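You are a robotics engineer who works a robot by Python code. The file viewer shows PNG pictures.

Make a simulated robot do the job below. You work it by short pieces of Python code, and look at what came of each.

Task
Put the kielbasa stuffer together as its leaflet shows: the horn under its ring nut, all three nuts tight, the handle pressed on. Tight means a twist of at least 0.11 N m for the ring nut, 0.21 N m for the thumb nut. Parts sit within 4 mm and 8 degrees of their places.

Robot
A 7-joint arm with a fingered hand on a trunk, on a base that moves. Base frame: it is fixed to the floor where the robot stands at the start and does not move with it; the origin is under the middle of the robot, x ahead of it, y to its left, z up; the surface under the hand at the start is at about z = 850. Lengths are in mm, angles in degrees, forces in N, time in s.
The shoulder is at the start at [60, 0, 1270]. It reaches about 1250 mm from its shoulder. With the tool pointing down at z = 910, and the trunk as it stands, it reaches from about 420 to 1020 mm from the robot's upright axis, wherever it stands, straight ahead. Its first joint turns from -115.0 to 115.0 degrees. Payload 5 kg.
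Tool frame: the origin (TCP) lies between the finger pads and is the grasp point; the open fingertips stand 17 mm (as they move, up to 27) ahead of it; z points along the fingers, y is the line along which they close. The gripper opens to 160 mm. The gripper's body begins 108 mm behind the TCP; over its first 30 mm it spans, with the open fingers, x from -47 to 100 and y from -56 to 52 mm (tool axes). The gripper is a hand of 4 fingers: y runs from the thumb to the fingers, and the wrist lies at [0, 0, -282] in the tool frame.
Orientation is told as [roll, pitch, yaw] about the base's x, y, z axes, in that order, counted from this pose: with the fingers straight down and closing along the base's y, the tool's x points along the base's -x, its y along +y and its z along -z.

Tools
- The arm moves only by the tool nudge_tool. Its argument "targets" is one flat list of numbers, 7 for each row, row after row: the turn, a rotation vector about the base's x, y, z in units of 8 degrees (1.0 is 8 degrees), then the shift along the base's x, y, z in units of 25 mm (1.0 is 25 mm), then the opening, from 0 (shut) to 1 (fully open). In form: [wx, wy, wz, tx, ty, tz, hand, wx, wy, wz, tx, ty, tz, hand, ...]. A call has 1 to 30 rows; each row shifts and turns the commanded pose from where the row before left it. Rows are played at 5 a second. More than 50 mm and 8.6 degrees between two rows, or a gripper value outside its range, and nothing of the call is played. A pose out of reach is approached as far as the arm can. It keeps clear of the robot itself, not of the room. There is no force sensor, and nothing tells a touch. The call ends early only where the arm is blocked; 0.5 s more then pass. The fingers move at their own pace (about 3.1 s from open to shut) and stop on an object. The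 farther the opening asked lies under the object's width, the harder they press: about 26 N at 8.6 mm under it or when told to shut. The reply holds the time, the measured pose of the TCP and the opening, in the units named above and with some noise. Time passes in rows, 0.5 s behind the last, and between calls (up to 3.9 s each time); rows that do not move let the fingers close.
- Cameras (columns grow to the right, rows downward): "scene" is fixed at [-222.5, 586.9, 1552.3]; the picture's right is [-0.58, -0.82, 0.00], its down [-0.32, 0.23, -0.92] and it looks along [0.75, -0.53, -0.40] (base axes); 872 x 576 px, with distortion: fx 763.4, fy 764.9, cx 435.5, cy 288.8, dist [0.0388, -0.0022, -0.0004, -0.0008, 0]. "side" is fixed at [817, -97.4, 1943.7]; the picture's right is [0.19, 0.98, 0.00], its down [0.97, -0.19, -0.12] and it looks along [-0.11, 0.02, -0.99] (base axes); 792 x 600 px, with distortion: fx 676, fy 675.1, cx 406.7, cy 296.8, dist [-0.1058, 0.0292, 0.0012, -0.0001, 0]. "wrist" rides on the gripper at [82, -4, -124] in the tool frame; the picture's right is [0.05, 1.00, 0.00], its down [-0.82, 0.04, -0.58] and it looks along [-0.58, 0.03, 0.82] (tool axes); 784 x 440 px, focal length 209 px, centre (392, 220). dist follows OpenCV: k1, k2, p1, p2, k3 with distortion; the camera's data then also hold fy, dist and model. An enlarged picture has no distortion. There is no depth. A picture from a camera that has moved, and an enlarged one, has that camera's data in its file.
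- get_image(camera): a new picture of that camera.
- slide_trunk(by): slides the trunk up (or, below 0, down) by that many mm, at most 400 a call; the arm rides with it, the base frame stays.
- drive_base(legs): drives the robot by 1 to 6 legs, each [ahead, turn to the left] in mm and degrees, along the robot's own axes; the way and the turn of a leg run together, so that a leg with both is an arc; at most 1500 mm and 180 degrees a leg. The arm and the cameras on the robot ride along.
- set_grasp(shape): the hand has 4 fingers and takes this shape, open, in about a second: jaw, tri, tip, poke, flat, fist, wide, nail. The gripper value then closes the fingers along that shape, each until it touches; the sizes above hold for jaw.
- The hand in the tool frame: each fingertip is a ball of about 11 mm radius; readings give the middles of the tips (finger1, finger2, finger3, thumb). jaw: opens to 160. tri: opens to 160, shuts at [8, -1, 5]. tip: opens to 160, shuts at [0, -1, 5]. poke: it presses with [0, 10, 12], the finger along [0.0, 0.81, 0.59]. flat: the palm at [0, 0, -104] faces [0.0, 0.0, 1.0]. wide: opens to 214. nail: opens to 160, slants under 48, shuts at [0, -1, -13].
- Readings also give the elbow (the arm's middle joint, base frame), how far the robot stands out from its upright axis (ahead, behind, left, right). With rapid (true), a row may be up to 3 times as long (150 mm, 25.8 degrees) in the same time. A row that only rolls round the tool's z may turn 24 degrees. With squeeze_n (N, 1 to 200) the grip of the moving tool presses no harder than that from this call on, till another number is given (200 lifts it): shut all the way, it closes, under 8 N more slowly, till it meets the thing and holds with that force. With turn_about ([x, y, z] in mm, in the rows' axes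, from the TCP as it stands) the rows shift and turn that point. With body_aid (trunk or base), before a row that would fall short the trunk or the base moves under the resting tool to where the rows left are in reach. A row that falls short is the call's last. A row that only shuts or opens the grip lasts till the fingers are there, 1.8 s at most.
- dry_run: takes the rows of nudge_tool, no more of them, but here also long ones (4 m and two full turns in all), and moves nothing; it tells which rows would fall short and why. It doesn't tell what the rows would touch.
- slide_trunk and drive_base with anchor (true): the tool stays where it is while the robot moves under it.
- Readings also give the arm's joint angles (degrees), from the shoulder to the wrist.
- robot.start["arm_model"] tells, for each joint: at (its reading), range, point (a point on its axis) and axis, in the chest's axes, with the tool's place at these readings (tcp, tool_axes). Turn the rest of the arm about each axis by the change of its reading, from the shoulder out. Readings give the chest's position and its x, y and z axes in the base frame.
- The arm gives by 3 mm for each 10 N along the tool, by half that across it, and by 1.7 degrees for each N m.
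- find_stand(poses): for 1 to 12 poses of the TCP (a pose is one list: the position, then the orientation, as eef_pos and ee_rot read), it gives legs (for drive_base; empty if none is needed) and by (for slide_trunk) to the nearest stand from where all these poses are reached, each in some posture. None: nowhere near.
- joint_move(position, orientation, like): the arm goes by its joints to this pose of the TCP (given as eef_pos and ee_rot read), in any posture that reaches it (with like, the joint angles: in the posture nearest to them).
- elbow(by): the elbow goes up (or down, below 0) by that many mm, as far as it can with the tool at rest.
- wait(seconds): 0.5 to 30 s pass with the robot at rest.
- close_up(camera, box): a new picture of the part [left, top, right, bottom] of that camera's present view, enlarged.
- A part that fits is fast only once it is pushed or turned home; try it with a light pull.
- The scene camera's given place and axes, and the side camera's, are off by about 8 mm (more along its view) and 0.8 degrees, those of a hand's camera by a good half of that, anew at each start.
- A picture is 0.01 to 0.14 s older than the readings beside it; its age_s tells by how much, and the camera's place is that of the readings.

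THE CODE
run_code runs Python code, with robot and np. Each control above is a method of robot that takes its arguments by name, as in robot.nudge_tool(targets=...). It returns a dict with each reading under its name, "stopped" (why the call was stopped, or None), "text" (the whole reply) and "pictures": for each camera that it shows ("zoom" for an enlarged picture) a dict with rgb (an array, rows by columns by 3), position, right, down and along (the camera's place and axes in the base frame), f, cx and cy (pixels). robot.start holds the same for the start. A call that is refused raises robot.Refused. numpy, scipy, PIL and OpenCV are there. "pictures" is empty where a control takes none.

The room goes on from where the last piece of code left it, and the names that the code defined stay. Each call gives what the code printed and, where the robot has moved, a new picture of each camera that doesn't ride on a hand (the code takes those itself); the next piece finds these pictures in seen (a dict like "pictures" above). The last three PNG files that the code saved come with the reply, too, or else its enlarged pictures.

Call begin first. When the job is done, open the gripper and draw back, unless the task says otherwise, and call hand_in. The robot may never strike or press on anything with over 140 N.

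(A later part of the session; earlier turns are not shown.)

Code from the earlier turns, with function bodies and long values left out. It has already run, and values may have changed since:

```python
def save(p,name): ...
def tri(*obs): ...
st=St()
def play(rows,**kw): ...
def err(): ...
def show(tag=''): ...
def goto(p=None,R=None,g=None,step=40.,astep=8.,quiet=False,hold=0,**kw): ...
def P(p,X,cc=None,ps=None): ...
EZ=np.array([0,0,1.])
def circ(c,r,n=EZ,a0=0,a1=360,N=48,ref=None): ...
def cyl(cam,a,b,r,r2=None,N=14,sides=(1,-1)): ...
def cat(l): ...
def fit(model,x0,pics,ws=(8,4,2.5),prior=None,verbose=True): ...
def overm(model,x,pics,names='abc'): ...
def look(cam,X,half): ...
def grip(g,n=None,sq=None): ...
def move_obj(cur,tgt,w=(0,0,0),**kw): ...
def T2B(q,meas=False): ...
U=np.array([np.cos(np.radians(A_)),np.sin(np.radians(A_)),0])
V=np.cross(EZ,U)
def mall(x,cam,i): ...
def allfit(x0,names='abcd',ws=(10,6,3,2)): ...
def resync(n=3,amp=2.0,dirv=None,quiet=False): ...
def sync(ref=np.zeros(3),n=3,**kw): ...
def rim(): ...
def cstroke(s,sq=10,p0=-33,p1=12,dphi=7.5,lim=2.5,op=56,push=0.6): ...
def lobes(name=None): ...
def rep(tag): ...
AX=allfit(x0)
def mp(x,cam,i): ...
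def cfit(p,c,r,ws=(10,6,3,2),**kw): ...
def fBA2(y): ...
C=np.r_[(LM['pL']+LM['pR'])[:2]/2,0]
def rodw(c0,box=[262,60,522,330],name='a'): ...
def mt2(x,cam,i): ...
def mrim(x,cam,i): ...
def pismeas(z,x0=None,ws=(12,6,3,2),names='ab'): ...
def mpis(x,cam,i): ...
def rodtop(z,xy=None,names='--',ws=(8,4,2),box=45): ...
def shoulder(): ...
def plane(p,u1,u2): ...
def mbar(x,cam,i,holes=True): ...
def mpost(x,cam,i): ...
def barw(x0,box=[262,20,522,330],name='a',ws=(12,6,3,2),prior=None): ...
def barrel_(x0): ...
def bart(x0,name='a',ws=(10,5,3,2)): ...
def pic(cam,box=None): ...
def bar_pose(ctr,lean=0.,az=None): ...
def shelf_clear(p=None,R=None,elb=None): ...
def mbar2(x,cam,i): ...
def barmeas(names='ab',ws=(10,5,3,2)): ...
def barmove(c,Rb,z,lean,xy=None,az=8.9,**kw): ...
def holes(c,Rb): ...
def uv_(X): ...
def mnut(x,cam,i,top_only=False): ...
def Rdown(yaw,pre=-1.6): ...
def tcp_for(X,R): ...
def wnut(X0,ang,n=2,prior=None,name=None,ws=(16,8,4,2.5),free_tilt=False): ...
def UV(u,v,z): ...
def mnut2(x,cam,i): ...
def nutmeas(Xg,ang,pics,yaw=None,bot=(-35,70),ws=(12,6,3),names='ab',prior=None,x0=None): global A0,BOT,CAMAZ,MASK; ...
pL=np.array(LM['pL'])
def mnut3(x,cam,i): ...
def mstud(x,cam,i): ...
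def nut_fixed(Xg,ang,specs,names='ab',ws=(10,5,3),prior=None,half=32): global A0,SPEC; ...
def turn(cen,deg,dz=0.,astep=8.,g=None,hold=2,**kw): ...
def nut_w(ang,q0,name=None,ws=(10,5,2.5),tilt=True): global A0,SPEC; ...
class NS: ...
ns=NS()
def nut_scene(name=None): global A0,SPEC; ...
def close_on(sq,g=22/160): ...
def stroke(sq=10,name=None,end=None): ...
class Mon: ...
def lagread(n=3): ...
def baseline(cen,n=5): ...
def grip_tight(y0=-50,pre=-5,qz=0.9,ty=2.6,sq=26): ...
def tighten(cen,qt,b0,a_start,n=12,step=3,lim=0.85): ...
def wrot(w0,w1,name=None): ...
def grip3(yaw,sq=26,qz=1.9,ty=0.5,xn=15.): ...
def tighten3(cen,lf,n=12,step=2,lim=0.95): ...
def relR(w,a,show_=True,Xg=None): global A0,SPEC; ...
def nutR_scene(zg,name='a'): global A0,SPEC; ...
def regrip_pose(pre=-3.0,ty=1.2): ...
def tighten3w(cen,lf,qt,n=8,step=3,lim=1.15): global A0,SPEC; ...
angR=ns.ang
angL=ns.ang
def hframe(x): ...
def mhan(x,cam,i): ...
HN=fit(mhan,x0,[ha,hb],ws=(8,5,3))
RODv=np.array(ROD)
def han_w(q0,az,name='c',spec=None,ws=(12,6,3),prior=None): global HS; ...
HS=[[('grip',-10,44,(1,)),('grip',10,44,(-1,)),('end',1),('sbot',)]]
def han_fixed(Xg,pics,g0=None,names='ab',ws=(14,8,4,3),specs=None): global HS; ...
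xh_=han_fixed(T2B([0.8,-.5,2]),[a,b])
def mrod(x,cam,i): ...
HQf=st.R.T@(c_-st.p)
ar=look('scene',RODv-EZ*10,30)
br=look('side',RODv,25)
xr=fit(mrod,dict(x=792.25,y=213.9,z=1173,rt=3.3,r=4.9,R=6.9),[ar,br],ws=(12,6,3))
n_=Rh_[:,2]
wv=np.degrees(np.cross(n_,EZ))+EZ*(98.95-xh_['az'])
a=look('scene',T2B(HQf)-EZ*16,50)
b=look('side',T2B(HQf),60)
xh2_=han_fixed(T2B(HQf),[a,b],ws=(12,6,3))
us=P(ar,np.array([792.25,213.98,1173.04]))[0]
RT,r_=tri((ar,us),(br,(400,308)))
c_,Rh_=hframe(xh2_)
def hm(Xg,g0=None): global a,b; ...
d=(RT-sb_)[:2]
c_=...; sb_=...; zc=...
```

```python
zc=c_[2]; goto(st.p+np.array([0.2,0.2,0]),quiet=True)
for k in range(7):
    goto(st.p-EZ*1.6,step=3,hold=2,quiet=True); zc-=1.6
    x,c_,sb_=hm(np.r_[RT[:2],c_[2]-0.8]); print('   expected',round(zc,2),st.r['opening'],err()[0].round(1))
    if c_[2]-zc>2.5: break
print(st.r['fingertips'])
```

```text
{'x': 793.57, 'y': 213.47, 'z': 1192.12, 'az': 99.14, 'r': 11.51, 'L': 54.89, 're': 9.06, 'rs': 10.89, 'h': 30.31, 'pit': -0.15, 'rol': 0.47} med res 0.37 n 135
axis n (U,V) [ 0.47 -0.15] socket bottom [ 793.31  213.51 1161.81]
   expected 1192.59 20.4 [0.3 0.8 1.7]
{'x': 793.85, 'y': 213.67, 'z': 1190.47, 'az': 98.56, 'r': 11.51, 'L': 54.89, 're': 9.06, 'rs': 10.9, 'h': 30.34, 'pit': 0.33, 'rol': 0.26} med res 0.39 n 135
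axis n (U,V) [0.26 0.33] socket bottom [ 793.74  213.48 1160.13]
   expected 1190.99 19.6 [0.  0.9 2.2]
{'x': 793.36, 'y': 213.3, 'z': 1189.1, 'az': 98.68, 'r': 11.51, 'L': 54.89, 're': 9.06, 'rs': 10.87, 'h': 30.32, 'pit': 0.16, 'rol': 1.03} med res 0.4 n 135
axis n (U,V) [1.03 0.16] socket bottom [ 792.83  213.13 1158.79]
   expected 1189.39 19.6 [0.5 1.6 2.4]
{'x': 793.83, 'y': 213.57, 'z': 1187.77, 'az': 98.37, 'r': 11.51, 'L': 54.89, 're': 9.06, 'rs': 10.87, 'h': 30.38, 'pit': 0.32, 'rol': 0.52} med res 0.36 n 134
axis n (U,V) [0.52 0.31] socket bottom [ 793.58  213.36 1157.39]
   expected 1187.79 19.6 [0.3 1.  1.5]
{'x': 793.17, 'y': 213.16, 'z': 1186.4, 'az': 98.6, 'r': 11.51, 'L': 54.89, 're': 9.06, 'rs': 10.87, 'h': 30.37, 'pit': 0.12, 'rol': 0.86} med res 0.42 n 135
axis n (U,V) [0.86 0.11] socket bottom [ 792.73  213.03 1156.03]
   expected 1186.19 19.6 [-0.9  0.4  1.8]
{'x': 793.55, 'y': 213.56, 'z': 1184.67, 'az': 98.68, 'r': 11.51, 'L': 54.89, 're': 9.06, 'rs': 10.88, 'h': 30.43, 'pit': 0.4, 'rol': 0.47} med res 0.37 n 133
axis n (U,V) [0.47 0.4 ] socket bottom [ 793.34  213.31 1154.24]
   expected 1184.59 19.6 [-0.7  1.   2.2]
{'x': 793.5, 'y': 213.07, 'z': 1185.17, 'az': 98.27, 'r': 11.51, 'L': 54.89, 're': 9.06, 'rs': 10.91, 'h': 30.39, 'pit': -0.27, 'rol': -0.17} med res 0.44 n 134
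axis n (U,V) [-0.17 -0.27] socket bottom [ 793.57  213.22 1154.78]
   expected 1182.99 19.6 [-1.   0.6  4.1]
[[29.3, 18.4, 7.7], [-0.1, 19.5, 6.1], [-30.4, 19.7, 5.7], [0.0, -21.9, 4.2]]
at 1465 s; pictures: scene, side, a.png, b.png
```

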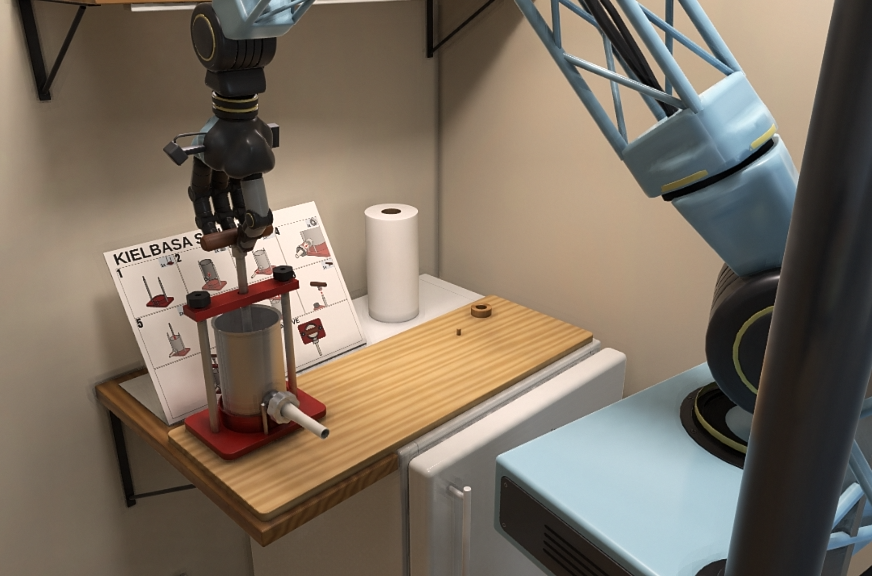

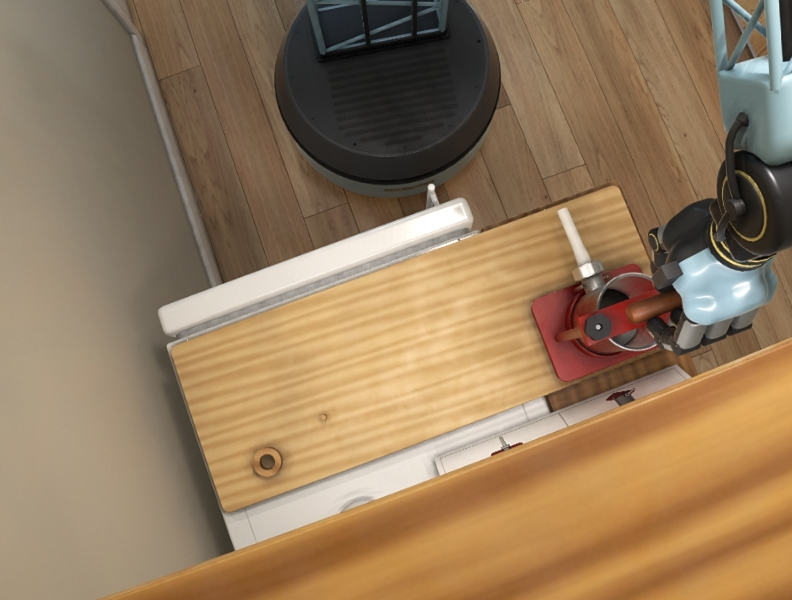

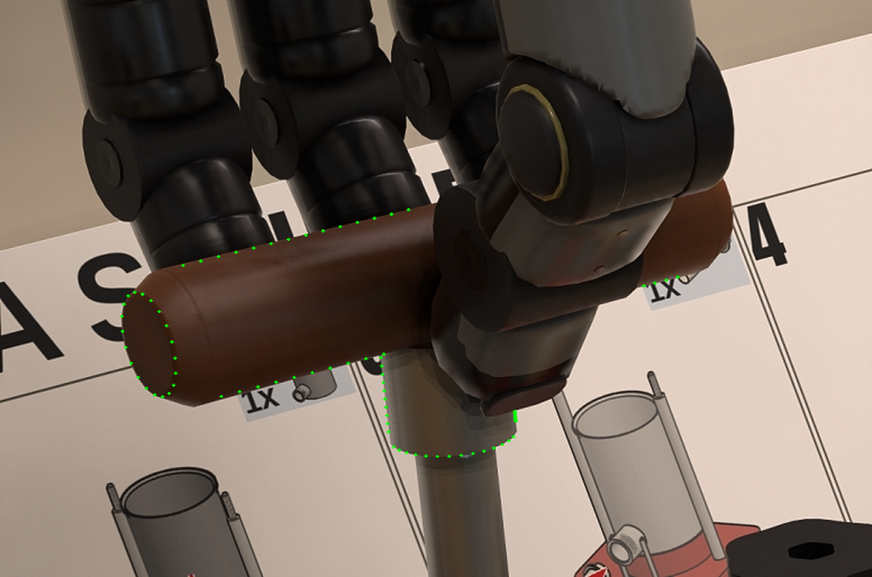

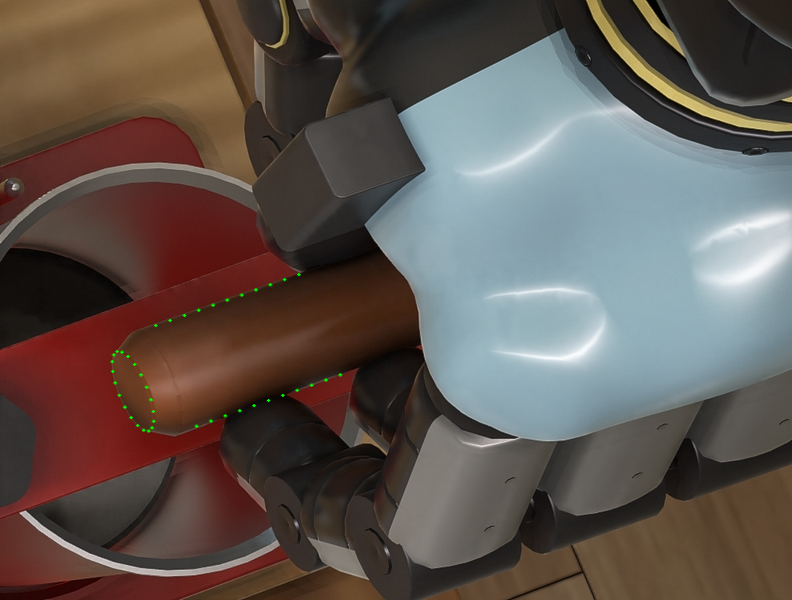

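```python
mon_=Mon('scene',pL); p_seat=st.p+EZ*2.0
play([[0,0,0,0,0,0,6/160]]*3,squeeze_n=26)
for k in range(4):
    goto(st.p-EZ*2.0,step=2,hold=2,quiet=True)
    x,c_,sb_=hm(np.r_[RT[:2],c_[2]]); print('   depth',round((p_seat-st.p)[2],1),st.r['opening'],err()[0].round(1),st.r['fingertips'],mon_())
a=look('scene',np.r_[RT[:2],1160],25); save(a,'c.png')
```

```text
{'x': 793.31, 'y': 213.13, 'z': 1185.25, 'az': 98.51, 'r': 11.51, 'L': 54.89, 're': 9.06, 'rs': 10.88, 'h': 30.37, 'pit': -0.35, 'rol': 0.33} med res 0.45 n 135
axis n (U,V) [ 0.33 -0.35] socket bottom [ 793.11  213.29 1154.88]
   depth 4.0 20.3 [-1.1  0.5  5.6] [[29.7, 19.8, 5.2], [-0.1, 19.5, 6.1], [-31.2, 20.6, 6.5], [-0.2, -22.2, 2.7]] (array([0., 0.]), 1.0)
{'x': 793.27, 'y': 213.07, 'z': 1185.25, 'az': 98.71, 'r': 11.51, 'L': 54.89, 're': 9.06, 'rs': 10.88, 'h': 30.36, 'pit': -0.48, 'rol': 0.47} med res 0.39 n 135
axis n (U,V) [ 0.47 -0.48] socket bottom [ 792.99  213.28 1154.89]
   depth 6.0 20.2 [-0.6  1.7  7.1] [[29.7, 19.8, 5.2], [-0.1, 19.5, 6.1], [-31.2, 20.6, 6.5], [-0.3, -20.8, 3.3]] (array([0., 0.]), 1.0)
{'x': 793.34, 'y': 213.15, 'z': 1185.25, 'az': 98.71, 'r': 11.51, 'L': 54.89, 're': 9.06, 'rs': 10.87, 'h': 30.35, 'pit': -0.46, 'rol': 0.48} med res 0.45 n 135
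axis n (U,V) [ 0.48 -0.46] socket bottom [ 793.05  213.35 1154.9 ]
   depth 8.0 20.9 [-1.5 -0.2  7.1] [[29.7, 19.8, 5.2], [-0.1, 19.5, 6.1], [-31.2, 20.6, 6.5], [-0.3, -20.8, 3.3]] (array([0., 0.]), 1.0)
{'x': 793.43, 'y': 213.36, 'z': 1185.26, 'az': 98.72, 'r': 11.51, 'L': 54.89, 're': 9.06, 'rs': 10.65, 'h': 30.58, 'pit': -0.29, 'rol': -1.0} med res 0.44 n 128
axis n (U,V) [-1.   -0.29] socket bottom [ 793.93  213.59 1154.69]
   depth 10.0 20.9 [-1.8  0.2  7.4] [[29.7, 19.8, 5.2], [-0.1, 19.5, 6.1], [-31.2, 20.6, 6.5], [0.0, -19.3, 1.8]] (array([0., 0.]), 1.0)
at 1469 s; pictures: scene, side, a.png, b.png, c.png
```

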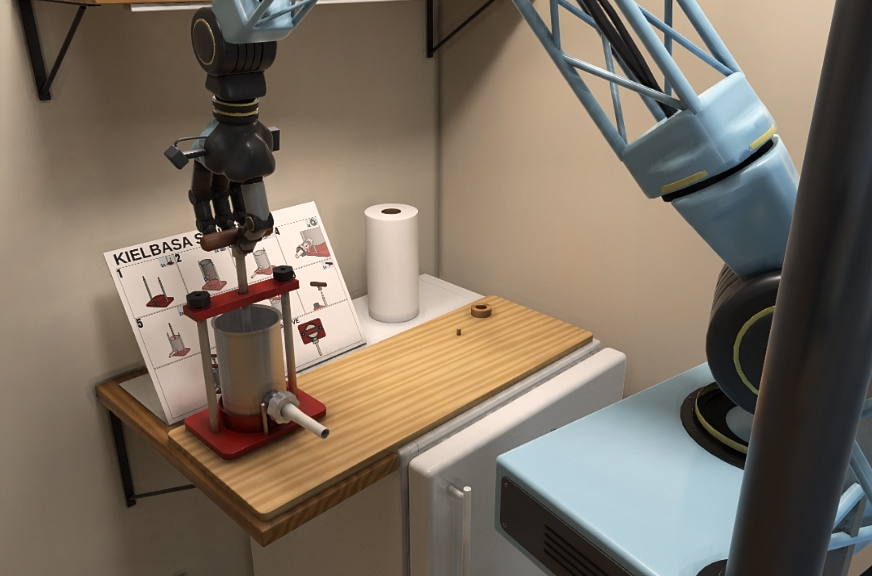

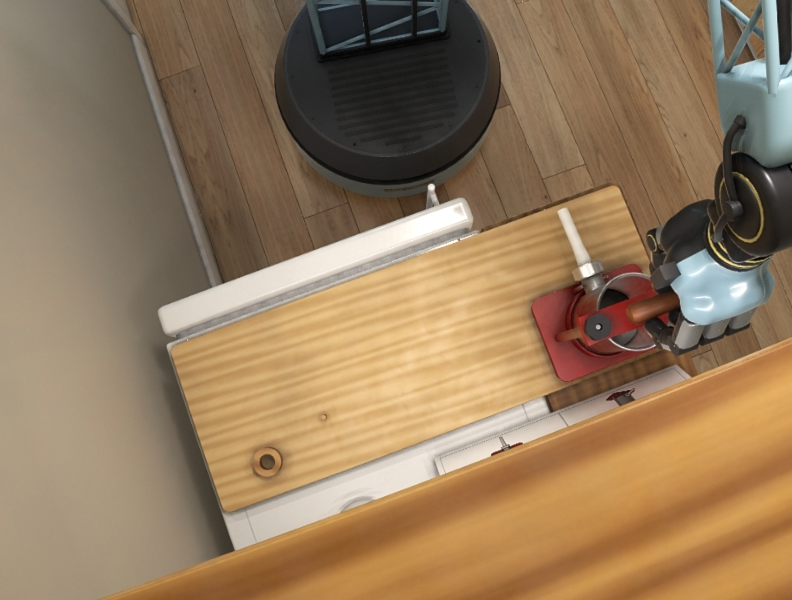

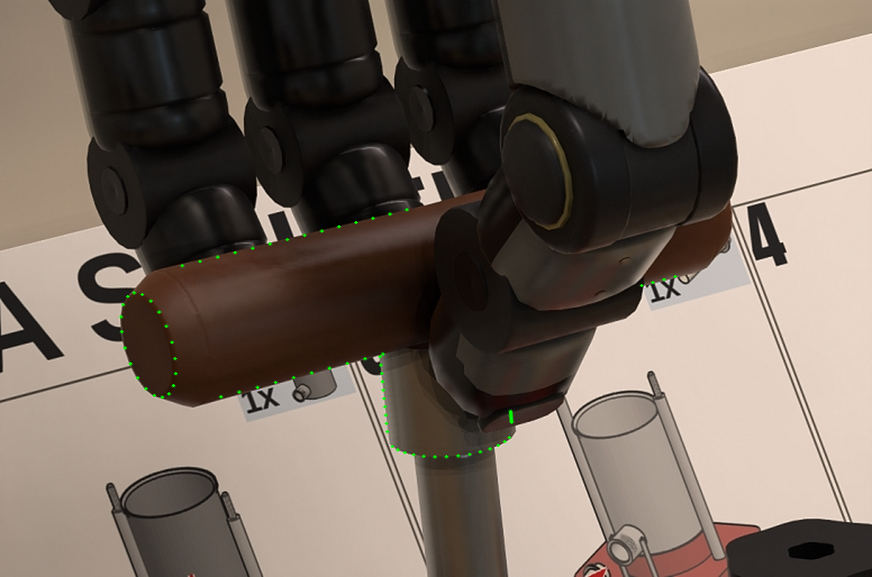

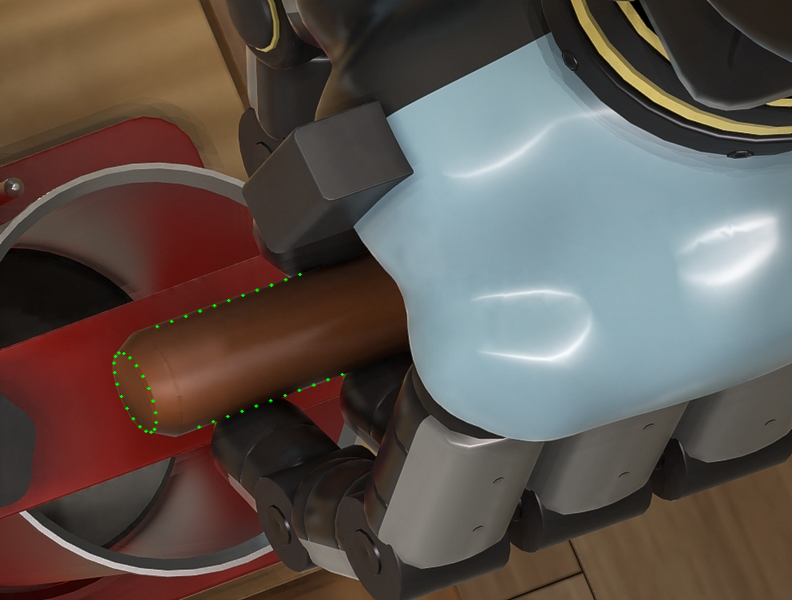

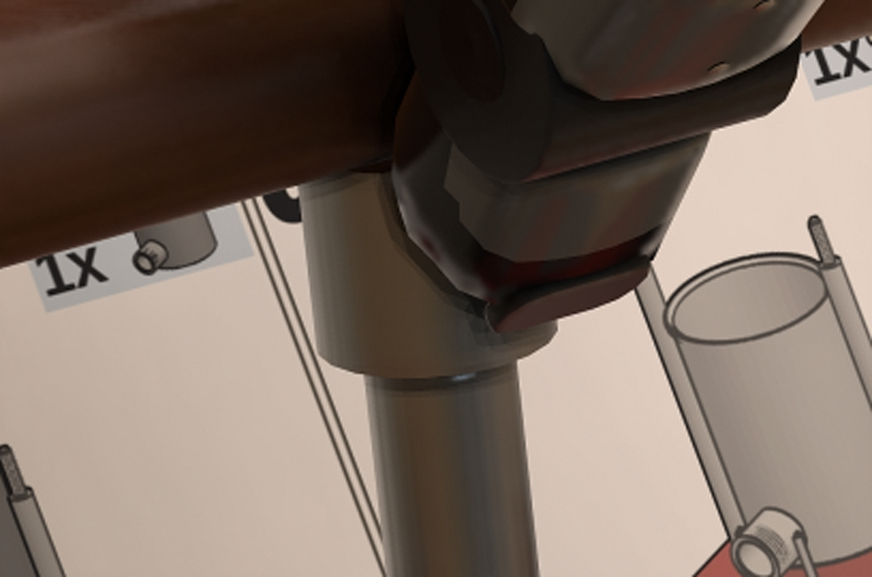

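```python
SPC=[[('grip',4,45,(1,)),('grip',18,45,(-1,)),('end',1),('sock',15,(1,)),('sbot',)],[('grip',-45,-14),('end',-1)]]
def hm(Xg,g0=None):
    global a,b
    a=look('scene',np.r_[RT[:2],1182],50); b=look('side',np.r_[RT[:2],1195],60)
    x=han_fixed(Xg,[a,b],g0=g0,ws=(12,6,3),specs=SPC); c,Rh=hframe(x); return x,c,c-Rh[:,2]*x['h']
monB=Mon('scene',UV(-53,20,1048)); 
goto(st.p+EZ*5.5,step=2,hold=2,quiet=True)
x,c_,sb_=hm(np.r_[RT[:2],1185.25]); print('   neutral',err()[0].round(1))
for k in range(4):
    goto(st.p+EZ*1.6,step=2,hold=2,quiet=True)
    x,c_,sb_=hm(np.r_[RT[:2],c_[2]+.6]); print('   up',round(1.6*(k+1),1),err()[0].round(1),mon_(),monB())
    if c_[2]>1188: break
a=look('scene',np.r_[RT[:2],1160],25); save(a,'c.png')
```

```text
{'x': 793.31, 'y': 213.17, 'z': 1185.34, 'az': 98.51, 'r': 11.51, 'L': 54.89, 're': 9.06, 'rs': 10.89, 'h': 30.53, 'pit': -0.1, 'rol': -0.46} med res 0.43 n 117
axis n (U,V) [-0.46 -0.1 ] socket bottom [ 793.54  213.26 1154.81]
   neutral [-1.7  0.2  2.3]
{'x': 793.21, 'y': 213.27, 'z': 1185.45, 'az': 98.56, 'r': 11.51, 'L': 54.89, 're': 9.06, 'rs': 10.88, 'h': 30.56, 'pit': -0.07, 'rol': -0.39} med res 0.48 n 116
axis n (U,V) [-0.39 -0.07] socket bottom [ 793.41  213.34 1154.89]
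   up 1.6 [-0.8  2.4  0.6] (array([0., 0.]), 1.0) (array([0., 0.]), 0.99)
{'x': 793.39, 'y': 213.77, 'z': 1186.79, 'az': 98.45, 'r': 11.51, 'L': 54.89, 're': 9.06, 'rs': 10.87, 'h': 30.53, 'pit': -0.03, 'rol': -0.46} med res 0.43 n 117
axis n (U,V) [-0.46 -0.03] socket bottom [ 793.63  213.82 1156.26]
   up 3.2 [-1.   1.3  0.5] (array([0., 0.]), 1.0) (array([-0.18,  0.  ]), 0.98)
{'x': 793.42, 'y': 213.32, 'z': 1188.17, 'az': 98.47, 'r': 11.51, 'L': 54.89, 're': 9.06, 'rs': 10.92, 'h': 30.5, 'pit': 0.01, 'rol': -0.75} med res 0.43 n 117
axis n (U,V) [-0.75  0.02] socket bottom [ 793.82  213.37 1157.67]
   up 4.8 [-2.1  1.4  0.6] (array([0., 0.]), 1.0) (array([-0.18,  0.  ]), 0.98)
at 1473 s; pictures: scene, side, a.png, b.png, c.png
```

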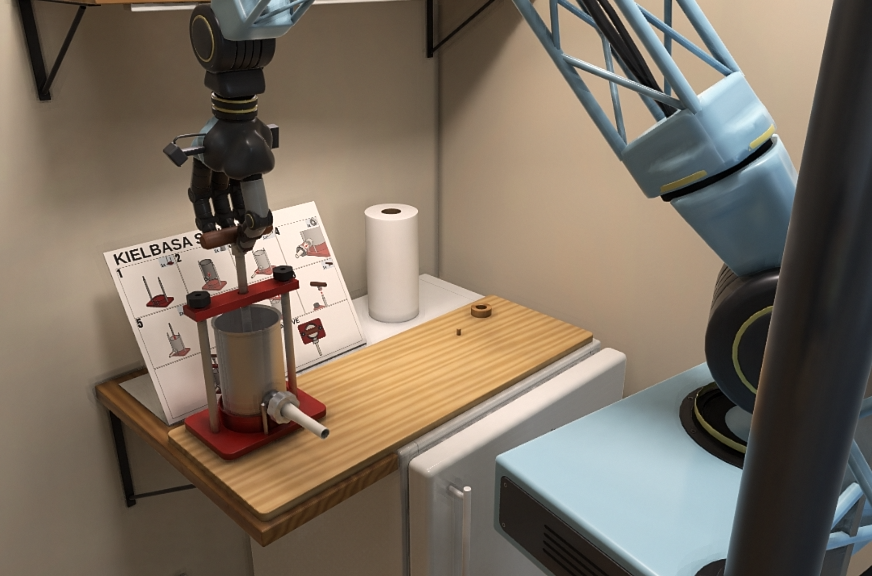

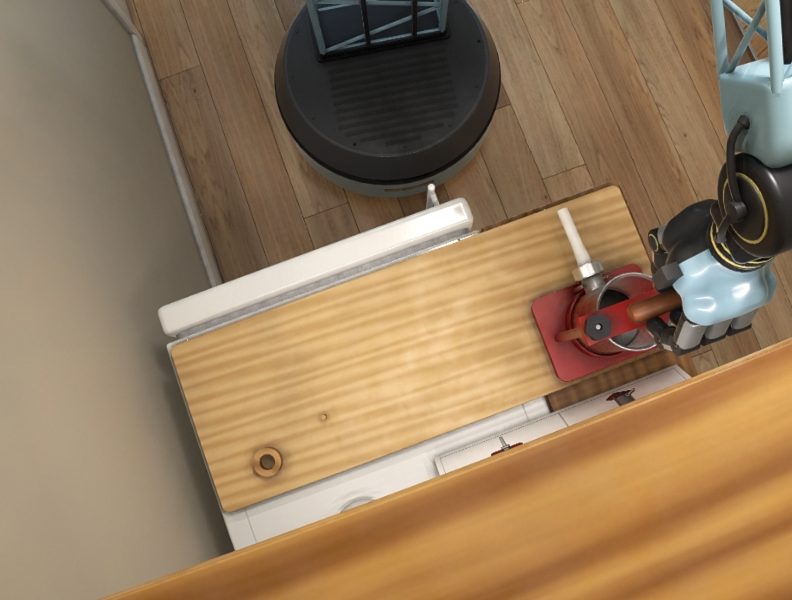

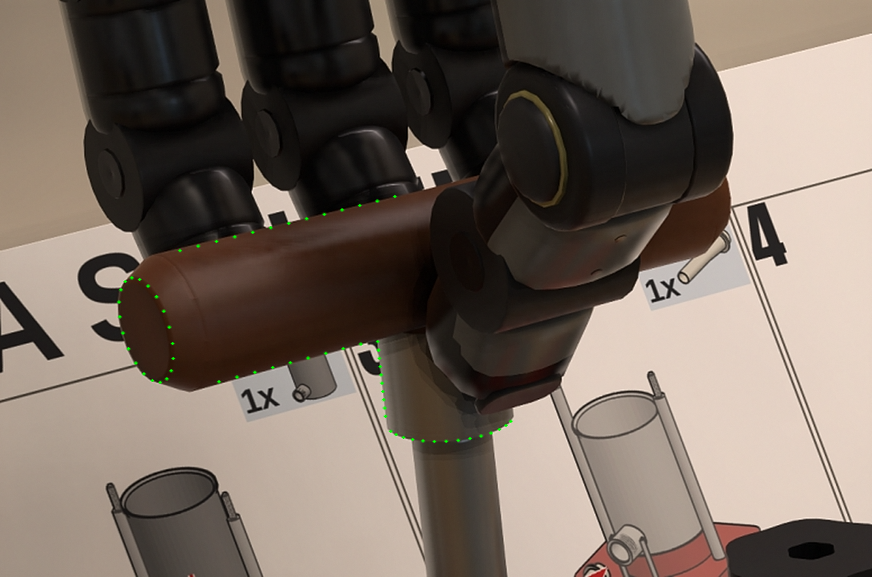

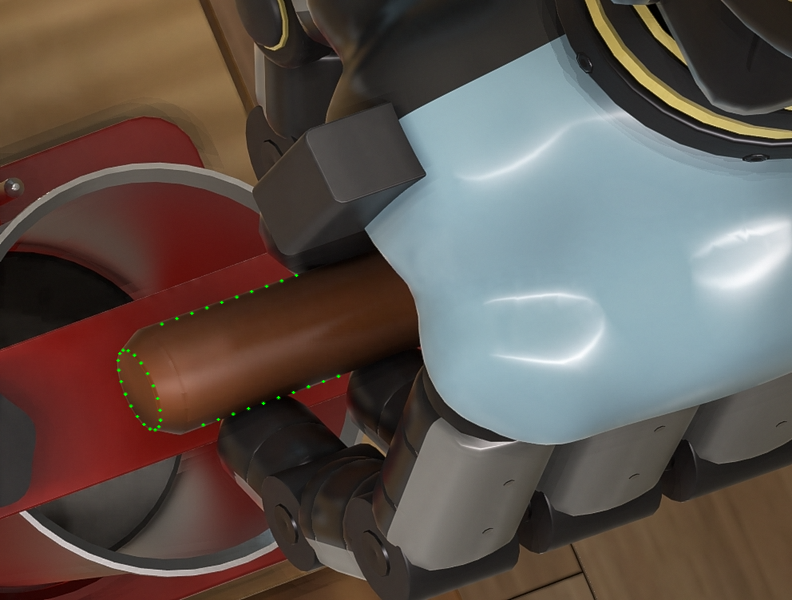

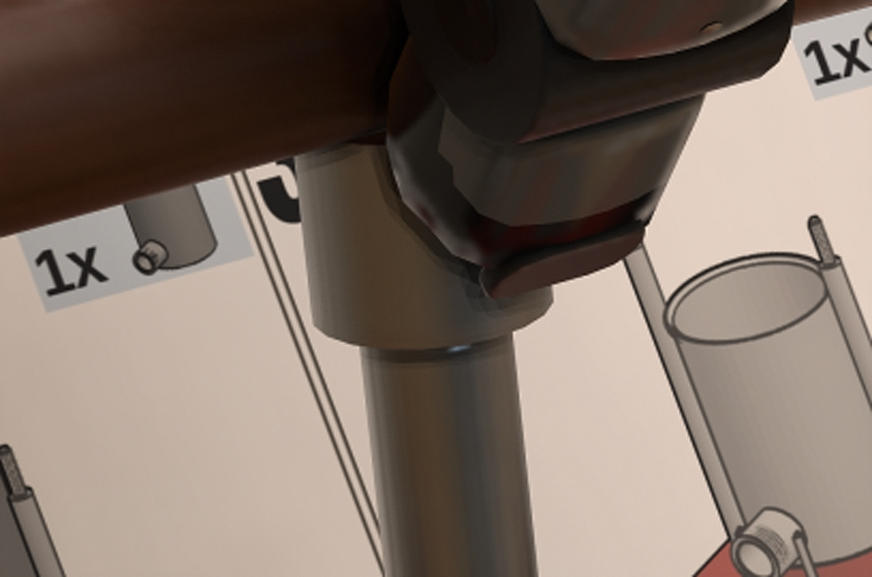

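```python
goto(st.p-EZ*7.0,step=1.5,hold=3,quiet=True)
x,c_,sb_=hm(np.r_[RT[:2],1185.4]); print(err()[0].round(1))
goto(st.p+EZ*1.8,step=1.5,hold=2,quiet=True)
play([[0,0,0,0,0,0,50/160]]*8); print(st.r['opening'])
goto(st.p-st.R[:,2]*22-U*0,step=6,quiet=True)
goto(st.p-st.R[:,2]*22-U*4,step=10,quiet=True); print(shelf_clear())
goto(st.p-U*130+EZ*5,step=25,quiet=True)
goto(UV(-220,-230,1200),Rdown(-81,-5),step=35,g=100/160,hold=2)
```

```text
{'x': 793.59, 'y': 213.13, 'z': 1185.49, 'az': 98.45, 'r': 11.51, 'L': 54.89, 're': 9.06, 'rs': 10.86, 'h': 30.47, 'pit': -0.23, 'rol': -0.33} med res 0.48 n 117
axis n (U,V) [-0.33 -0.23] socket bottom [ 793.75  213.28 1155.02]
[-0.7  0.6  3.7]
49.4
(65.3, 9.0)
 pos [ 610.9  -48.6 1201. ] rpy [  5.2   0.4 -81.4] open 99.2 | err [ 0.06 -0.7   1.  ] [ 0.43 -0.14 -0.4 ] | J [-18.7  13.5 -28.1 118.5  11.4  45.4 -24.6]
at 1484 s; pictures: scene, side, a.png, b.png
```

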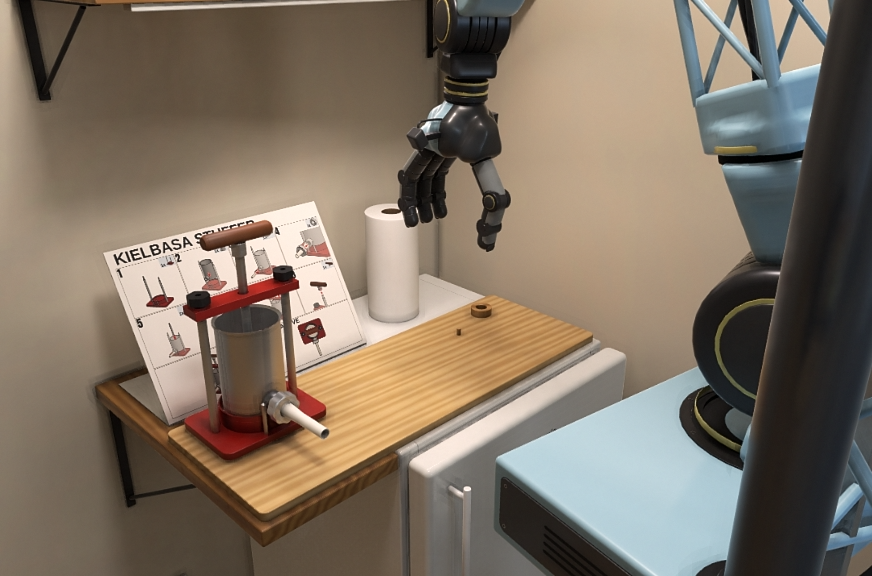

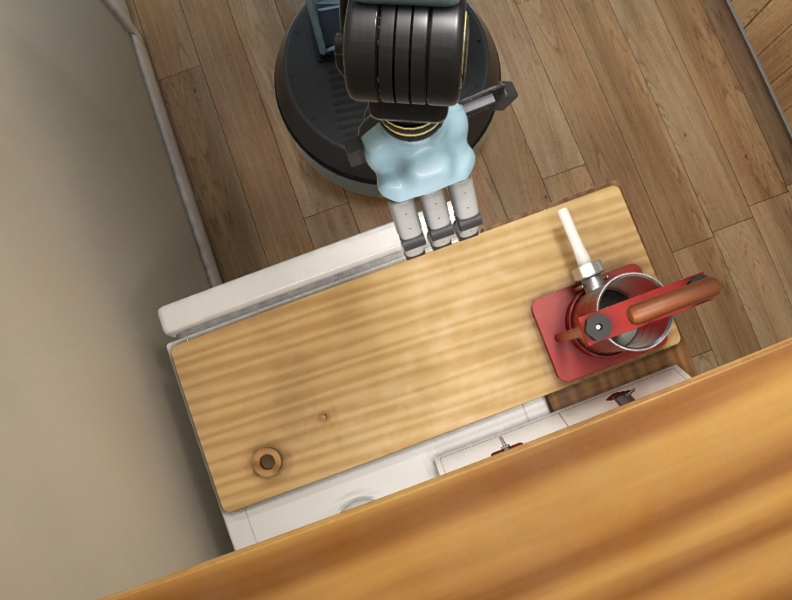

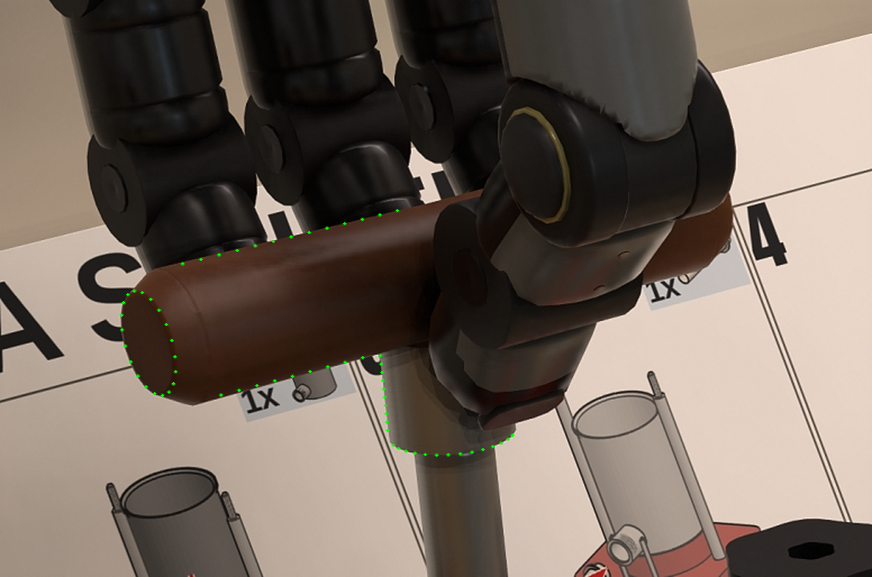

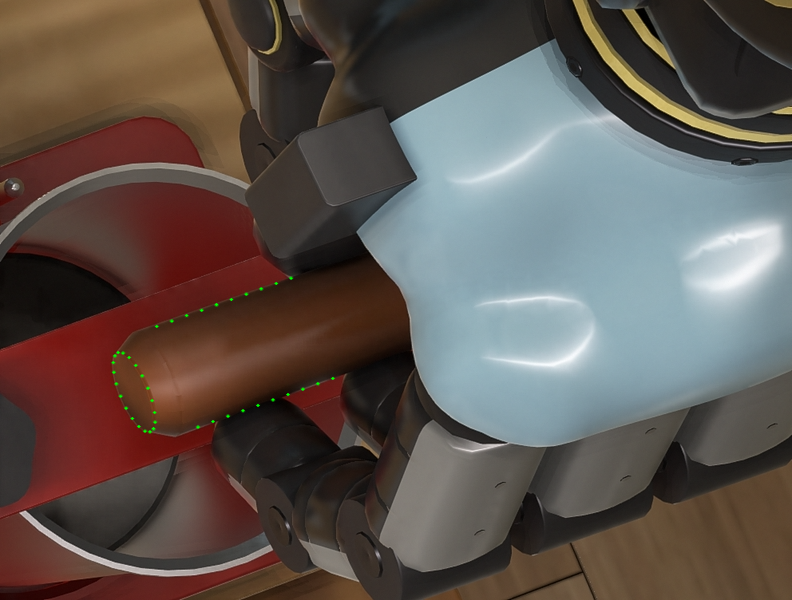

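```python
st.r=robot.wait(seconds=5)
SPC=[[('grip',-45,45),('end',1),('sock',15,(1,-1)),('sbot',)],[('grip',-45,45),('end',-1)]]
x,c_,sb_=hm(np.r_[RT[:2],1185.3])
ns.spec=[('top',0,360),('bot',100,220),('hole',0,360)]
ns.xy=np.array([781.9,284.9]); ns.z=1112.7; ns.ang=angL; print('L',angL,nut_scene())
ns.xy=np.array([803.49,143.5]); ns.z=1113; ns.ang=angR; print('R',angR,nut_scene())
try:
    print('before',AX); r_=allfit(AX); print('now',r_ if isinstance(r_,dict) else r_[0])
except Exception as e: print('allfit',e)
a=look('scene',np.r_[C[:2],1035],190); save(a,'a.png')
b=look('side',np.r_[C[:2]-U[:2]*50,1000],140); save(b,'b.png')
c_=look('scene',UV(-90,0,928),60); save(c_,'c.png')
```

```text
{'x': 794.87, 'y': 213.16, 'z': 1185.26, 'az': 98.11, 'r': 11.51, 'L': 54.89, 're': 9.06, 'rs': 10.87, 'h': 30.5, 'pit': -0.01, 'rol': -0.81} med res 0.39 n 205
axis n (U,V) [-0.81  0.  ] socket bottom [ 795.3   213.23 1154.76]
L 59.38 {'x': 781.9, 'y': 285.01, 'z': 1112.67, 'a': 59.52}
R 39.19 {'x': 803.49, 'y': 143.48, 'z': 1112.97, 'a': 39.52}
before {'x': 791.87, 'y': 212.88, 'z': 902.85, 'tx': -0.34, 'ty': 0.42, 'a': 9.54, 's': -6.95}
{'x': 792.14, 'y': 213.33, 'z': 902.99, 'tx': -0.2, 'ty': 0.32, 'a': 10.16, 's': -6.64} med res 0.34 n 229
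barrel centre off (U,V) [-0.26 -0.15] mouth rel [-0.8  -2.43 -0.55]
now {'x': 792.14, 'y': 213.33, 'z': 902.99, 'tx': -0.2, 'ty': 0.32, 'a': 10.16, 's': -6.64}
at 1489 s; pictures: scene, side, a.png, b.png, c.png
```

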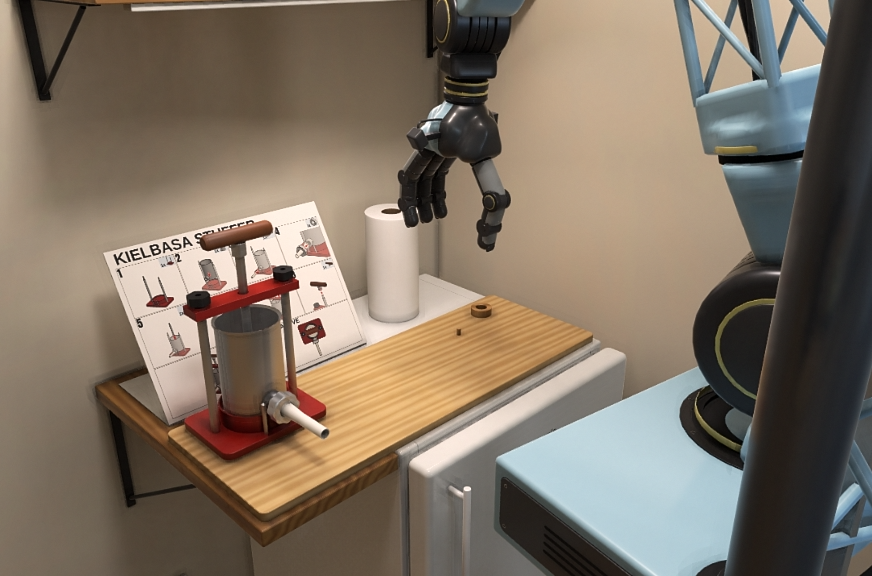

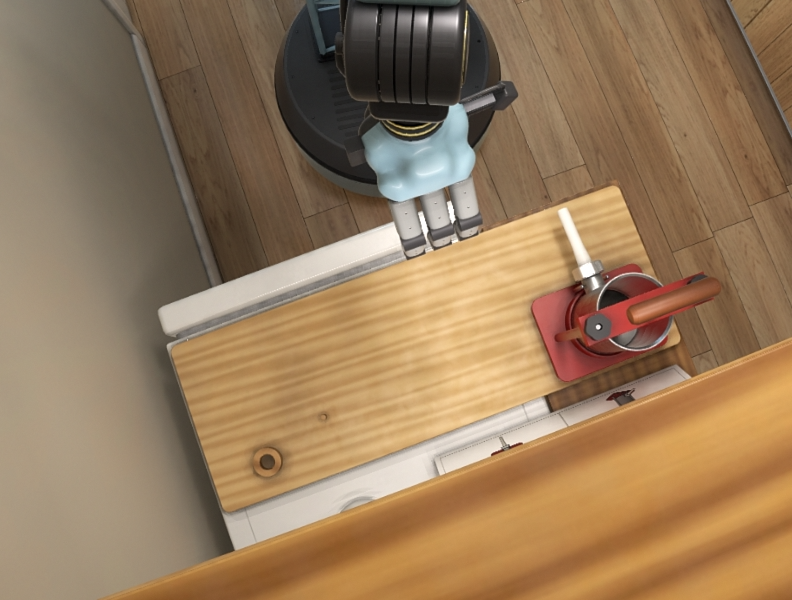

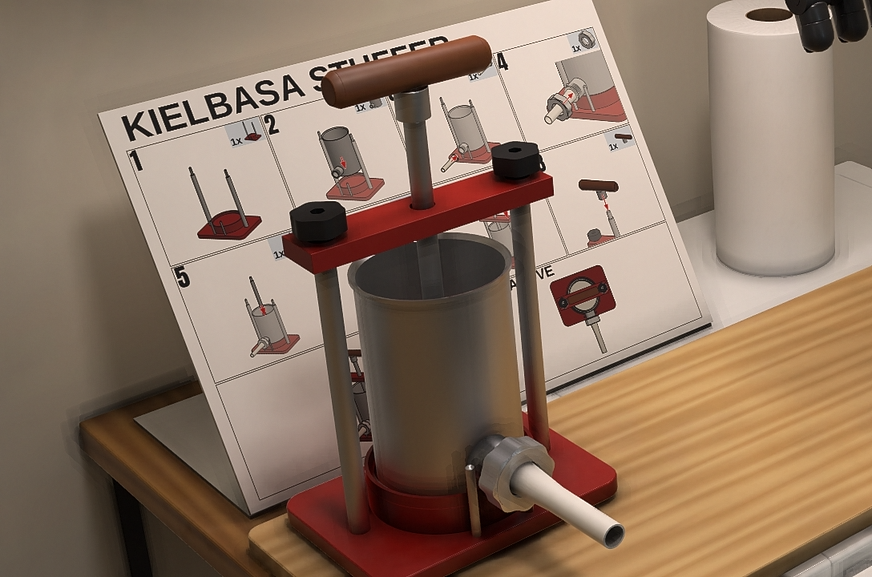

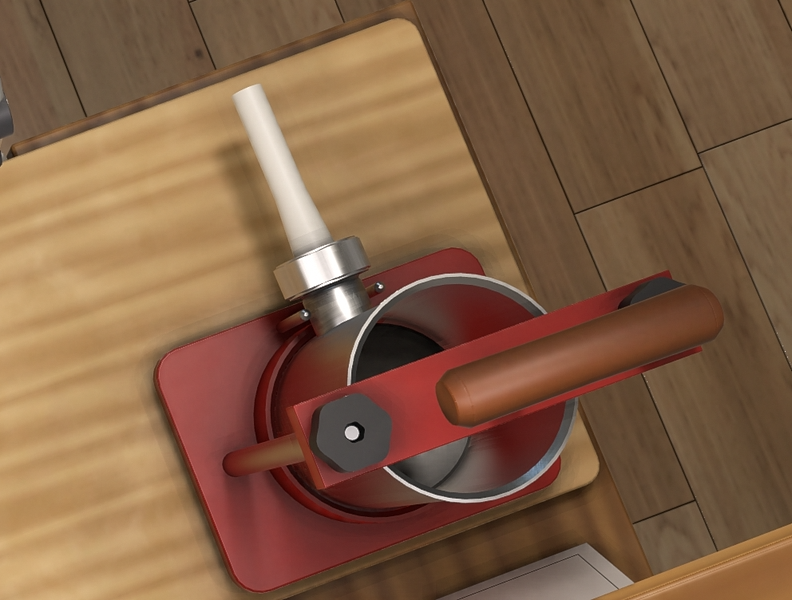

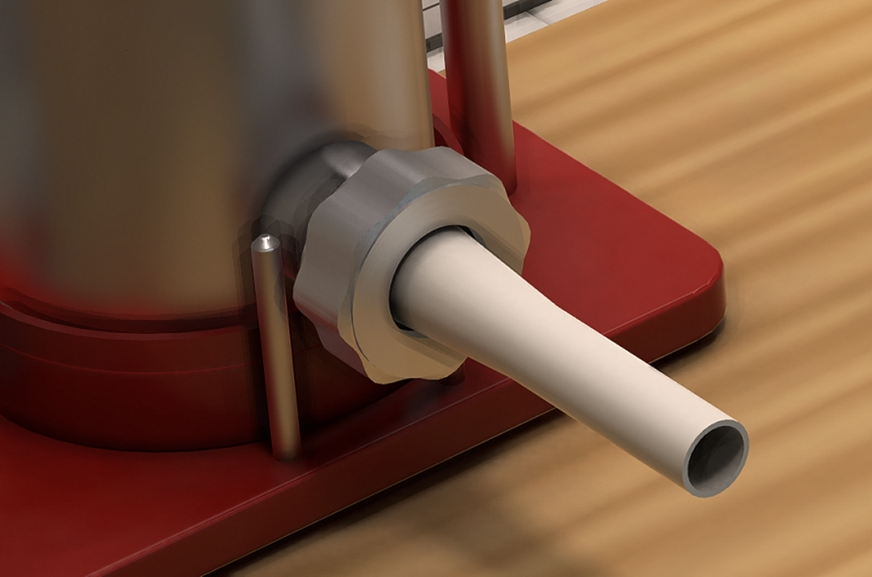

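```python
grip(1.0,n=6); show()
a=look('scene',np.r_[C[:2],1035],190); save(a,'a.png')
```

```text
open 159.7 tips [[31.1, 90.3, 6.2], [0.1, 91.3, 6.5], [-29.9, 89.0, 5.9], [0.1, -93.9, 3.8]]
 pos [ 610.9  -48.1 1201.1] rpy [  5.    0.3 -81.3] open 159.7 | err [ 0.06 -0.2   1.1 ] [ 0.3   0.05 -0.3 ] | J [-18.7  13.5 -28.1 118.5  11.4  45.3 -24.5]
at 1492 s; pictures: scene, side, a.png
```

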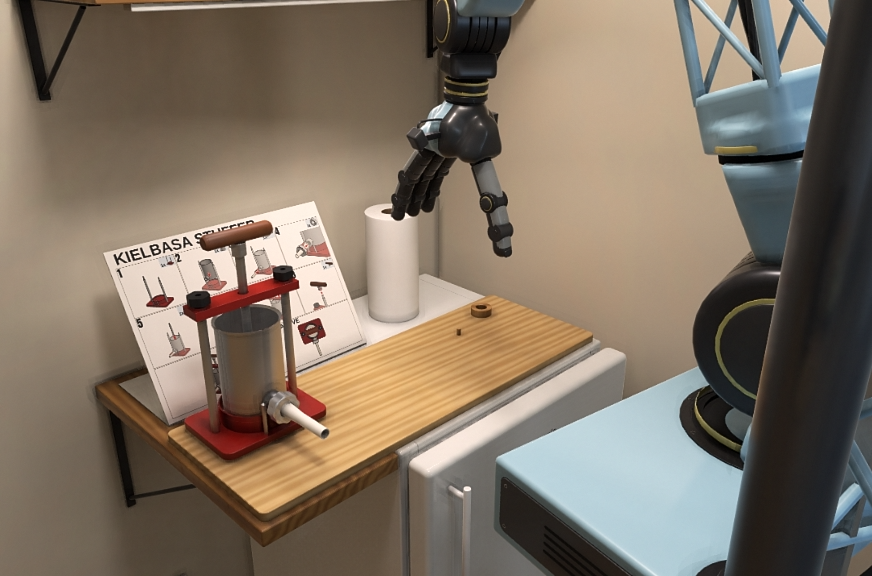

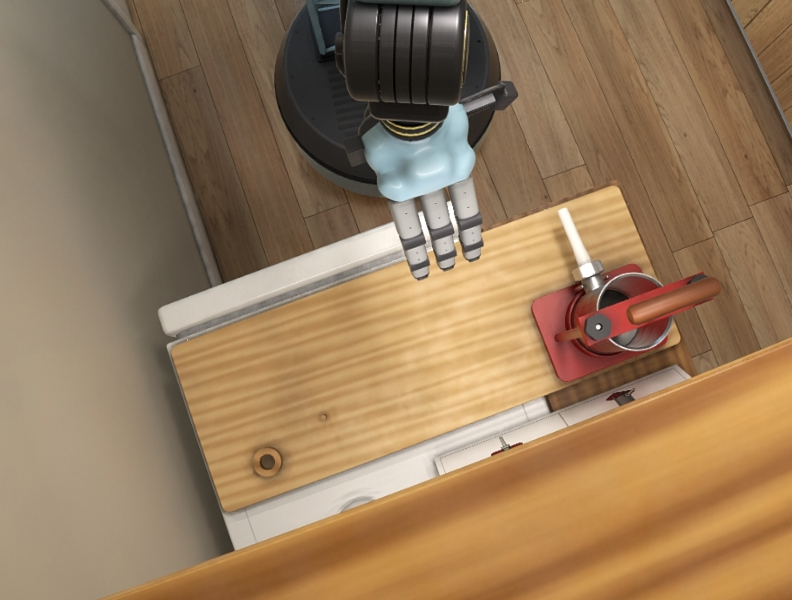

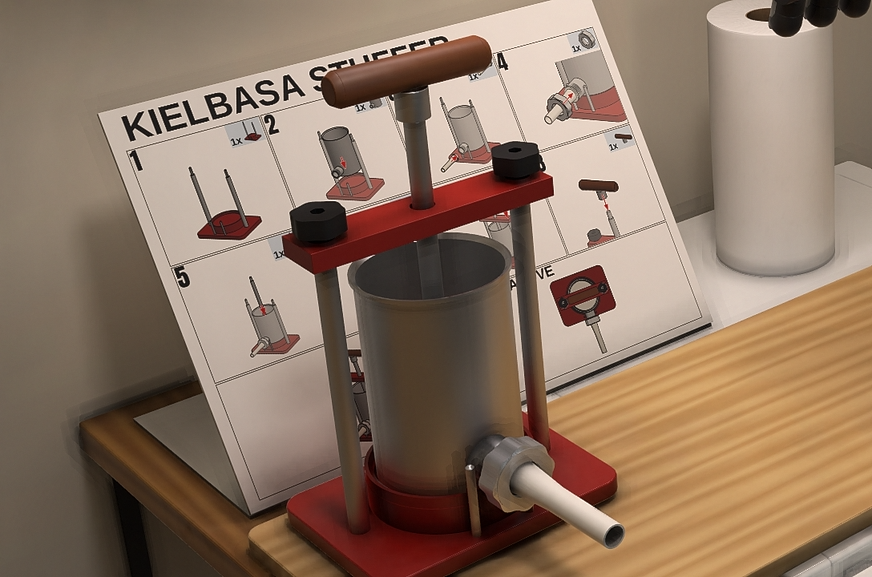

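Request:
hand_in()

```text
Handed in.
```

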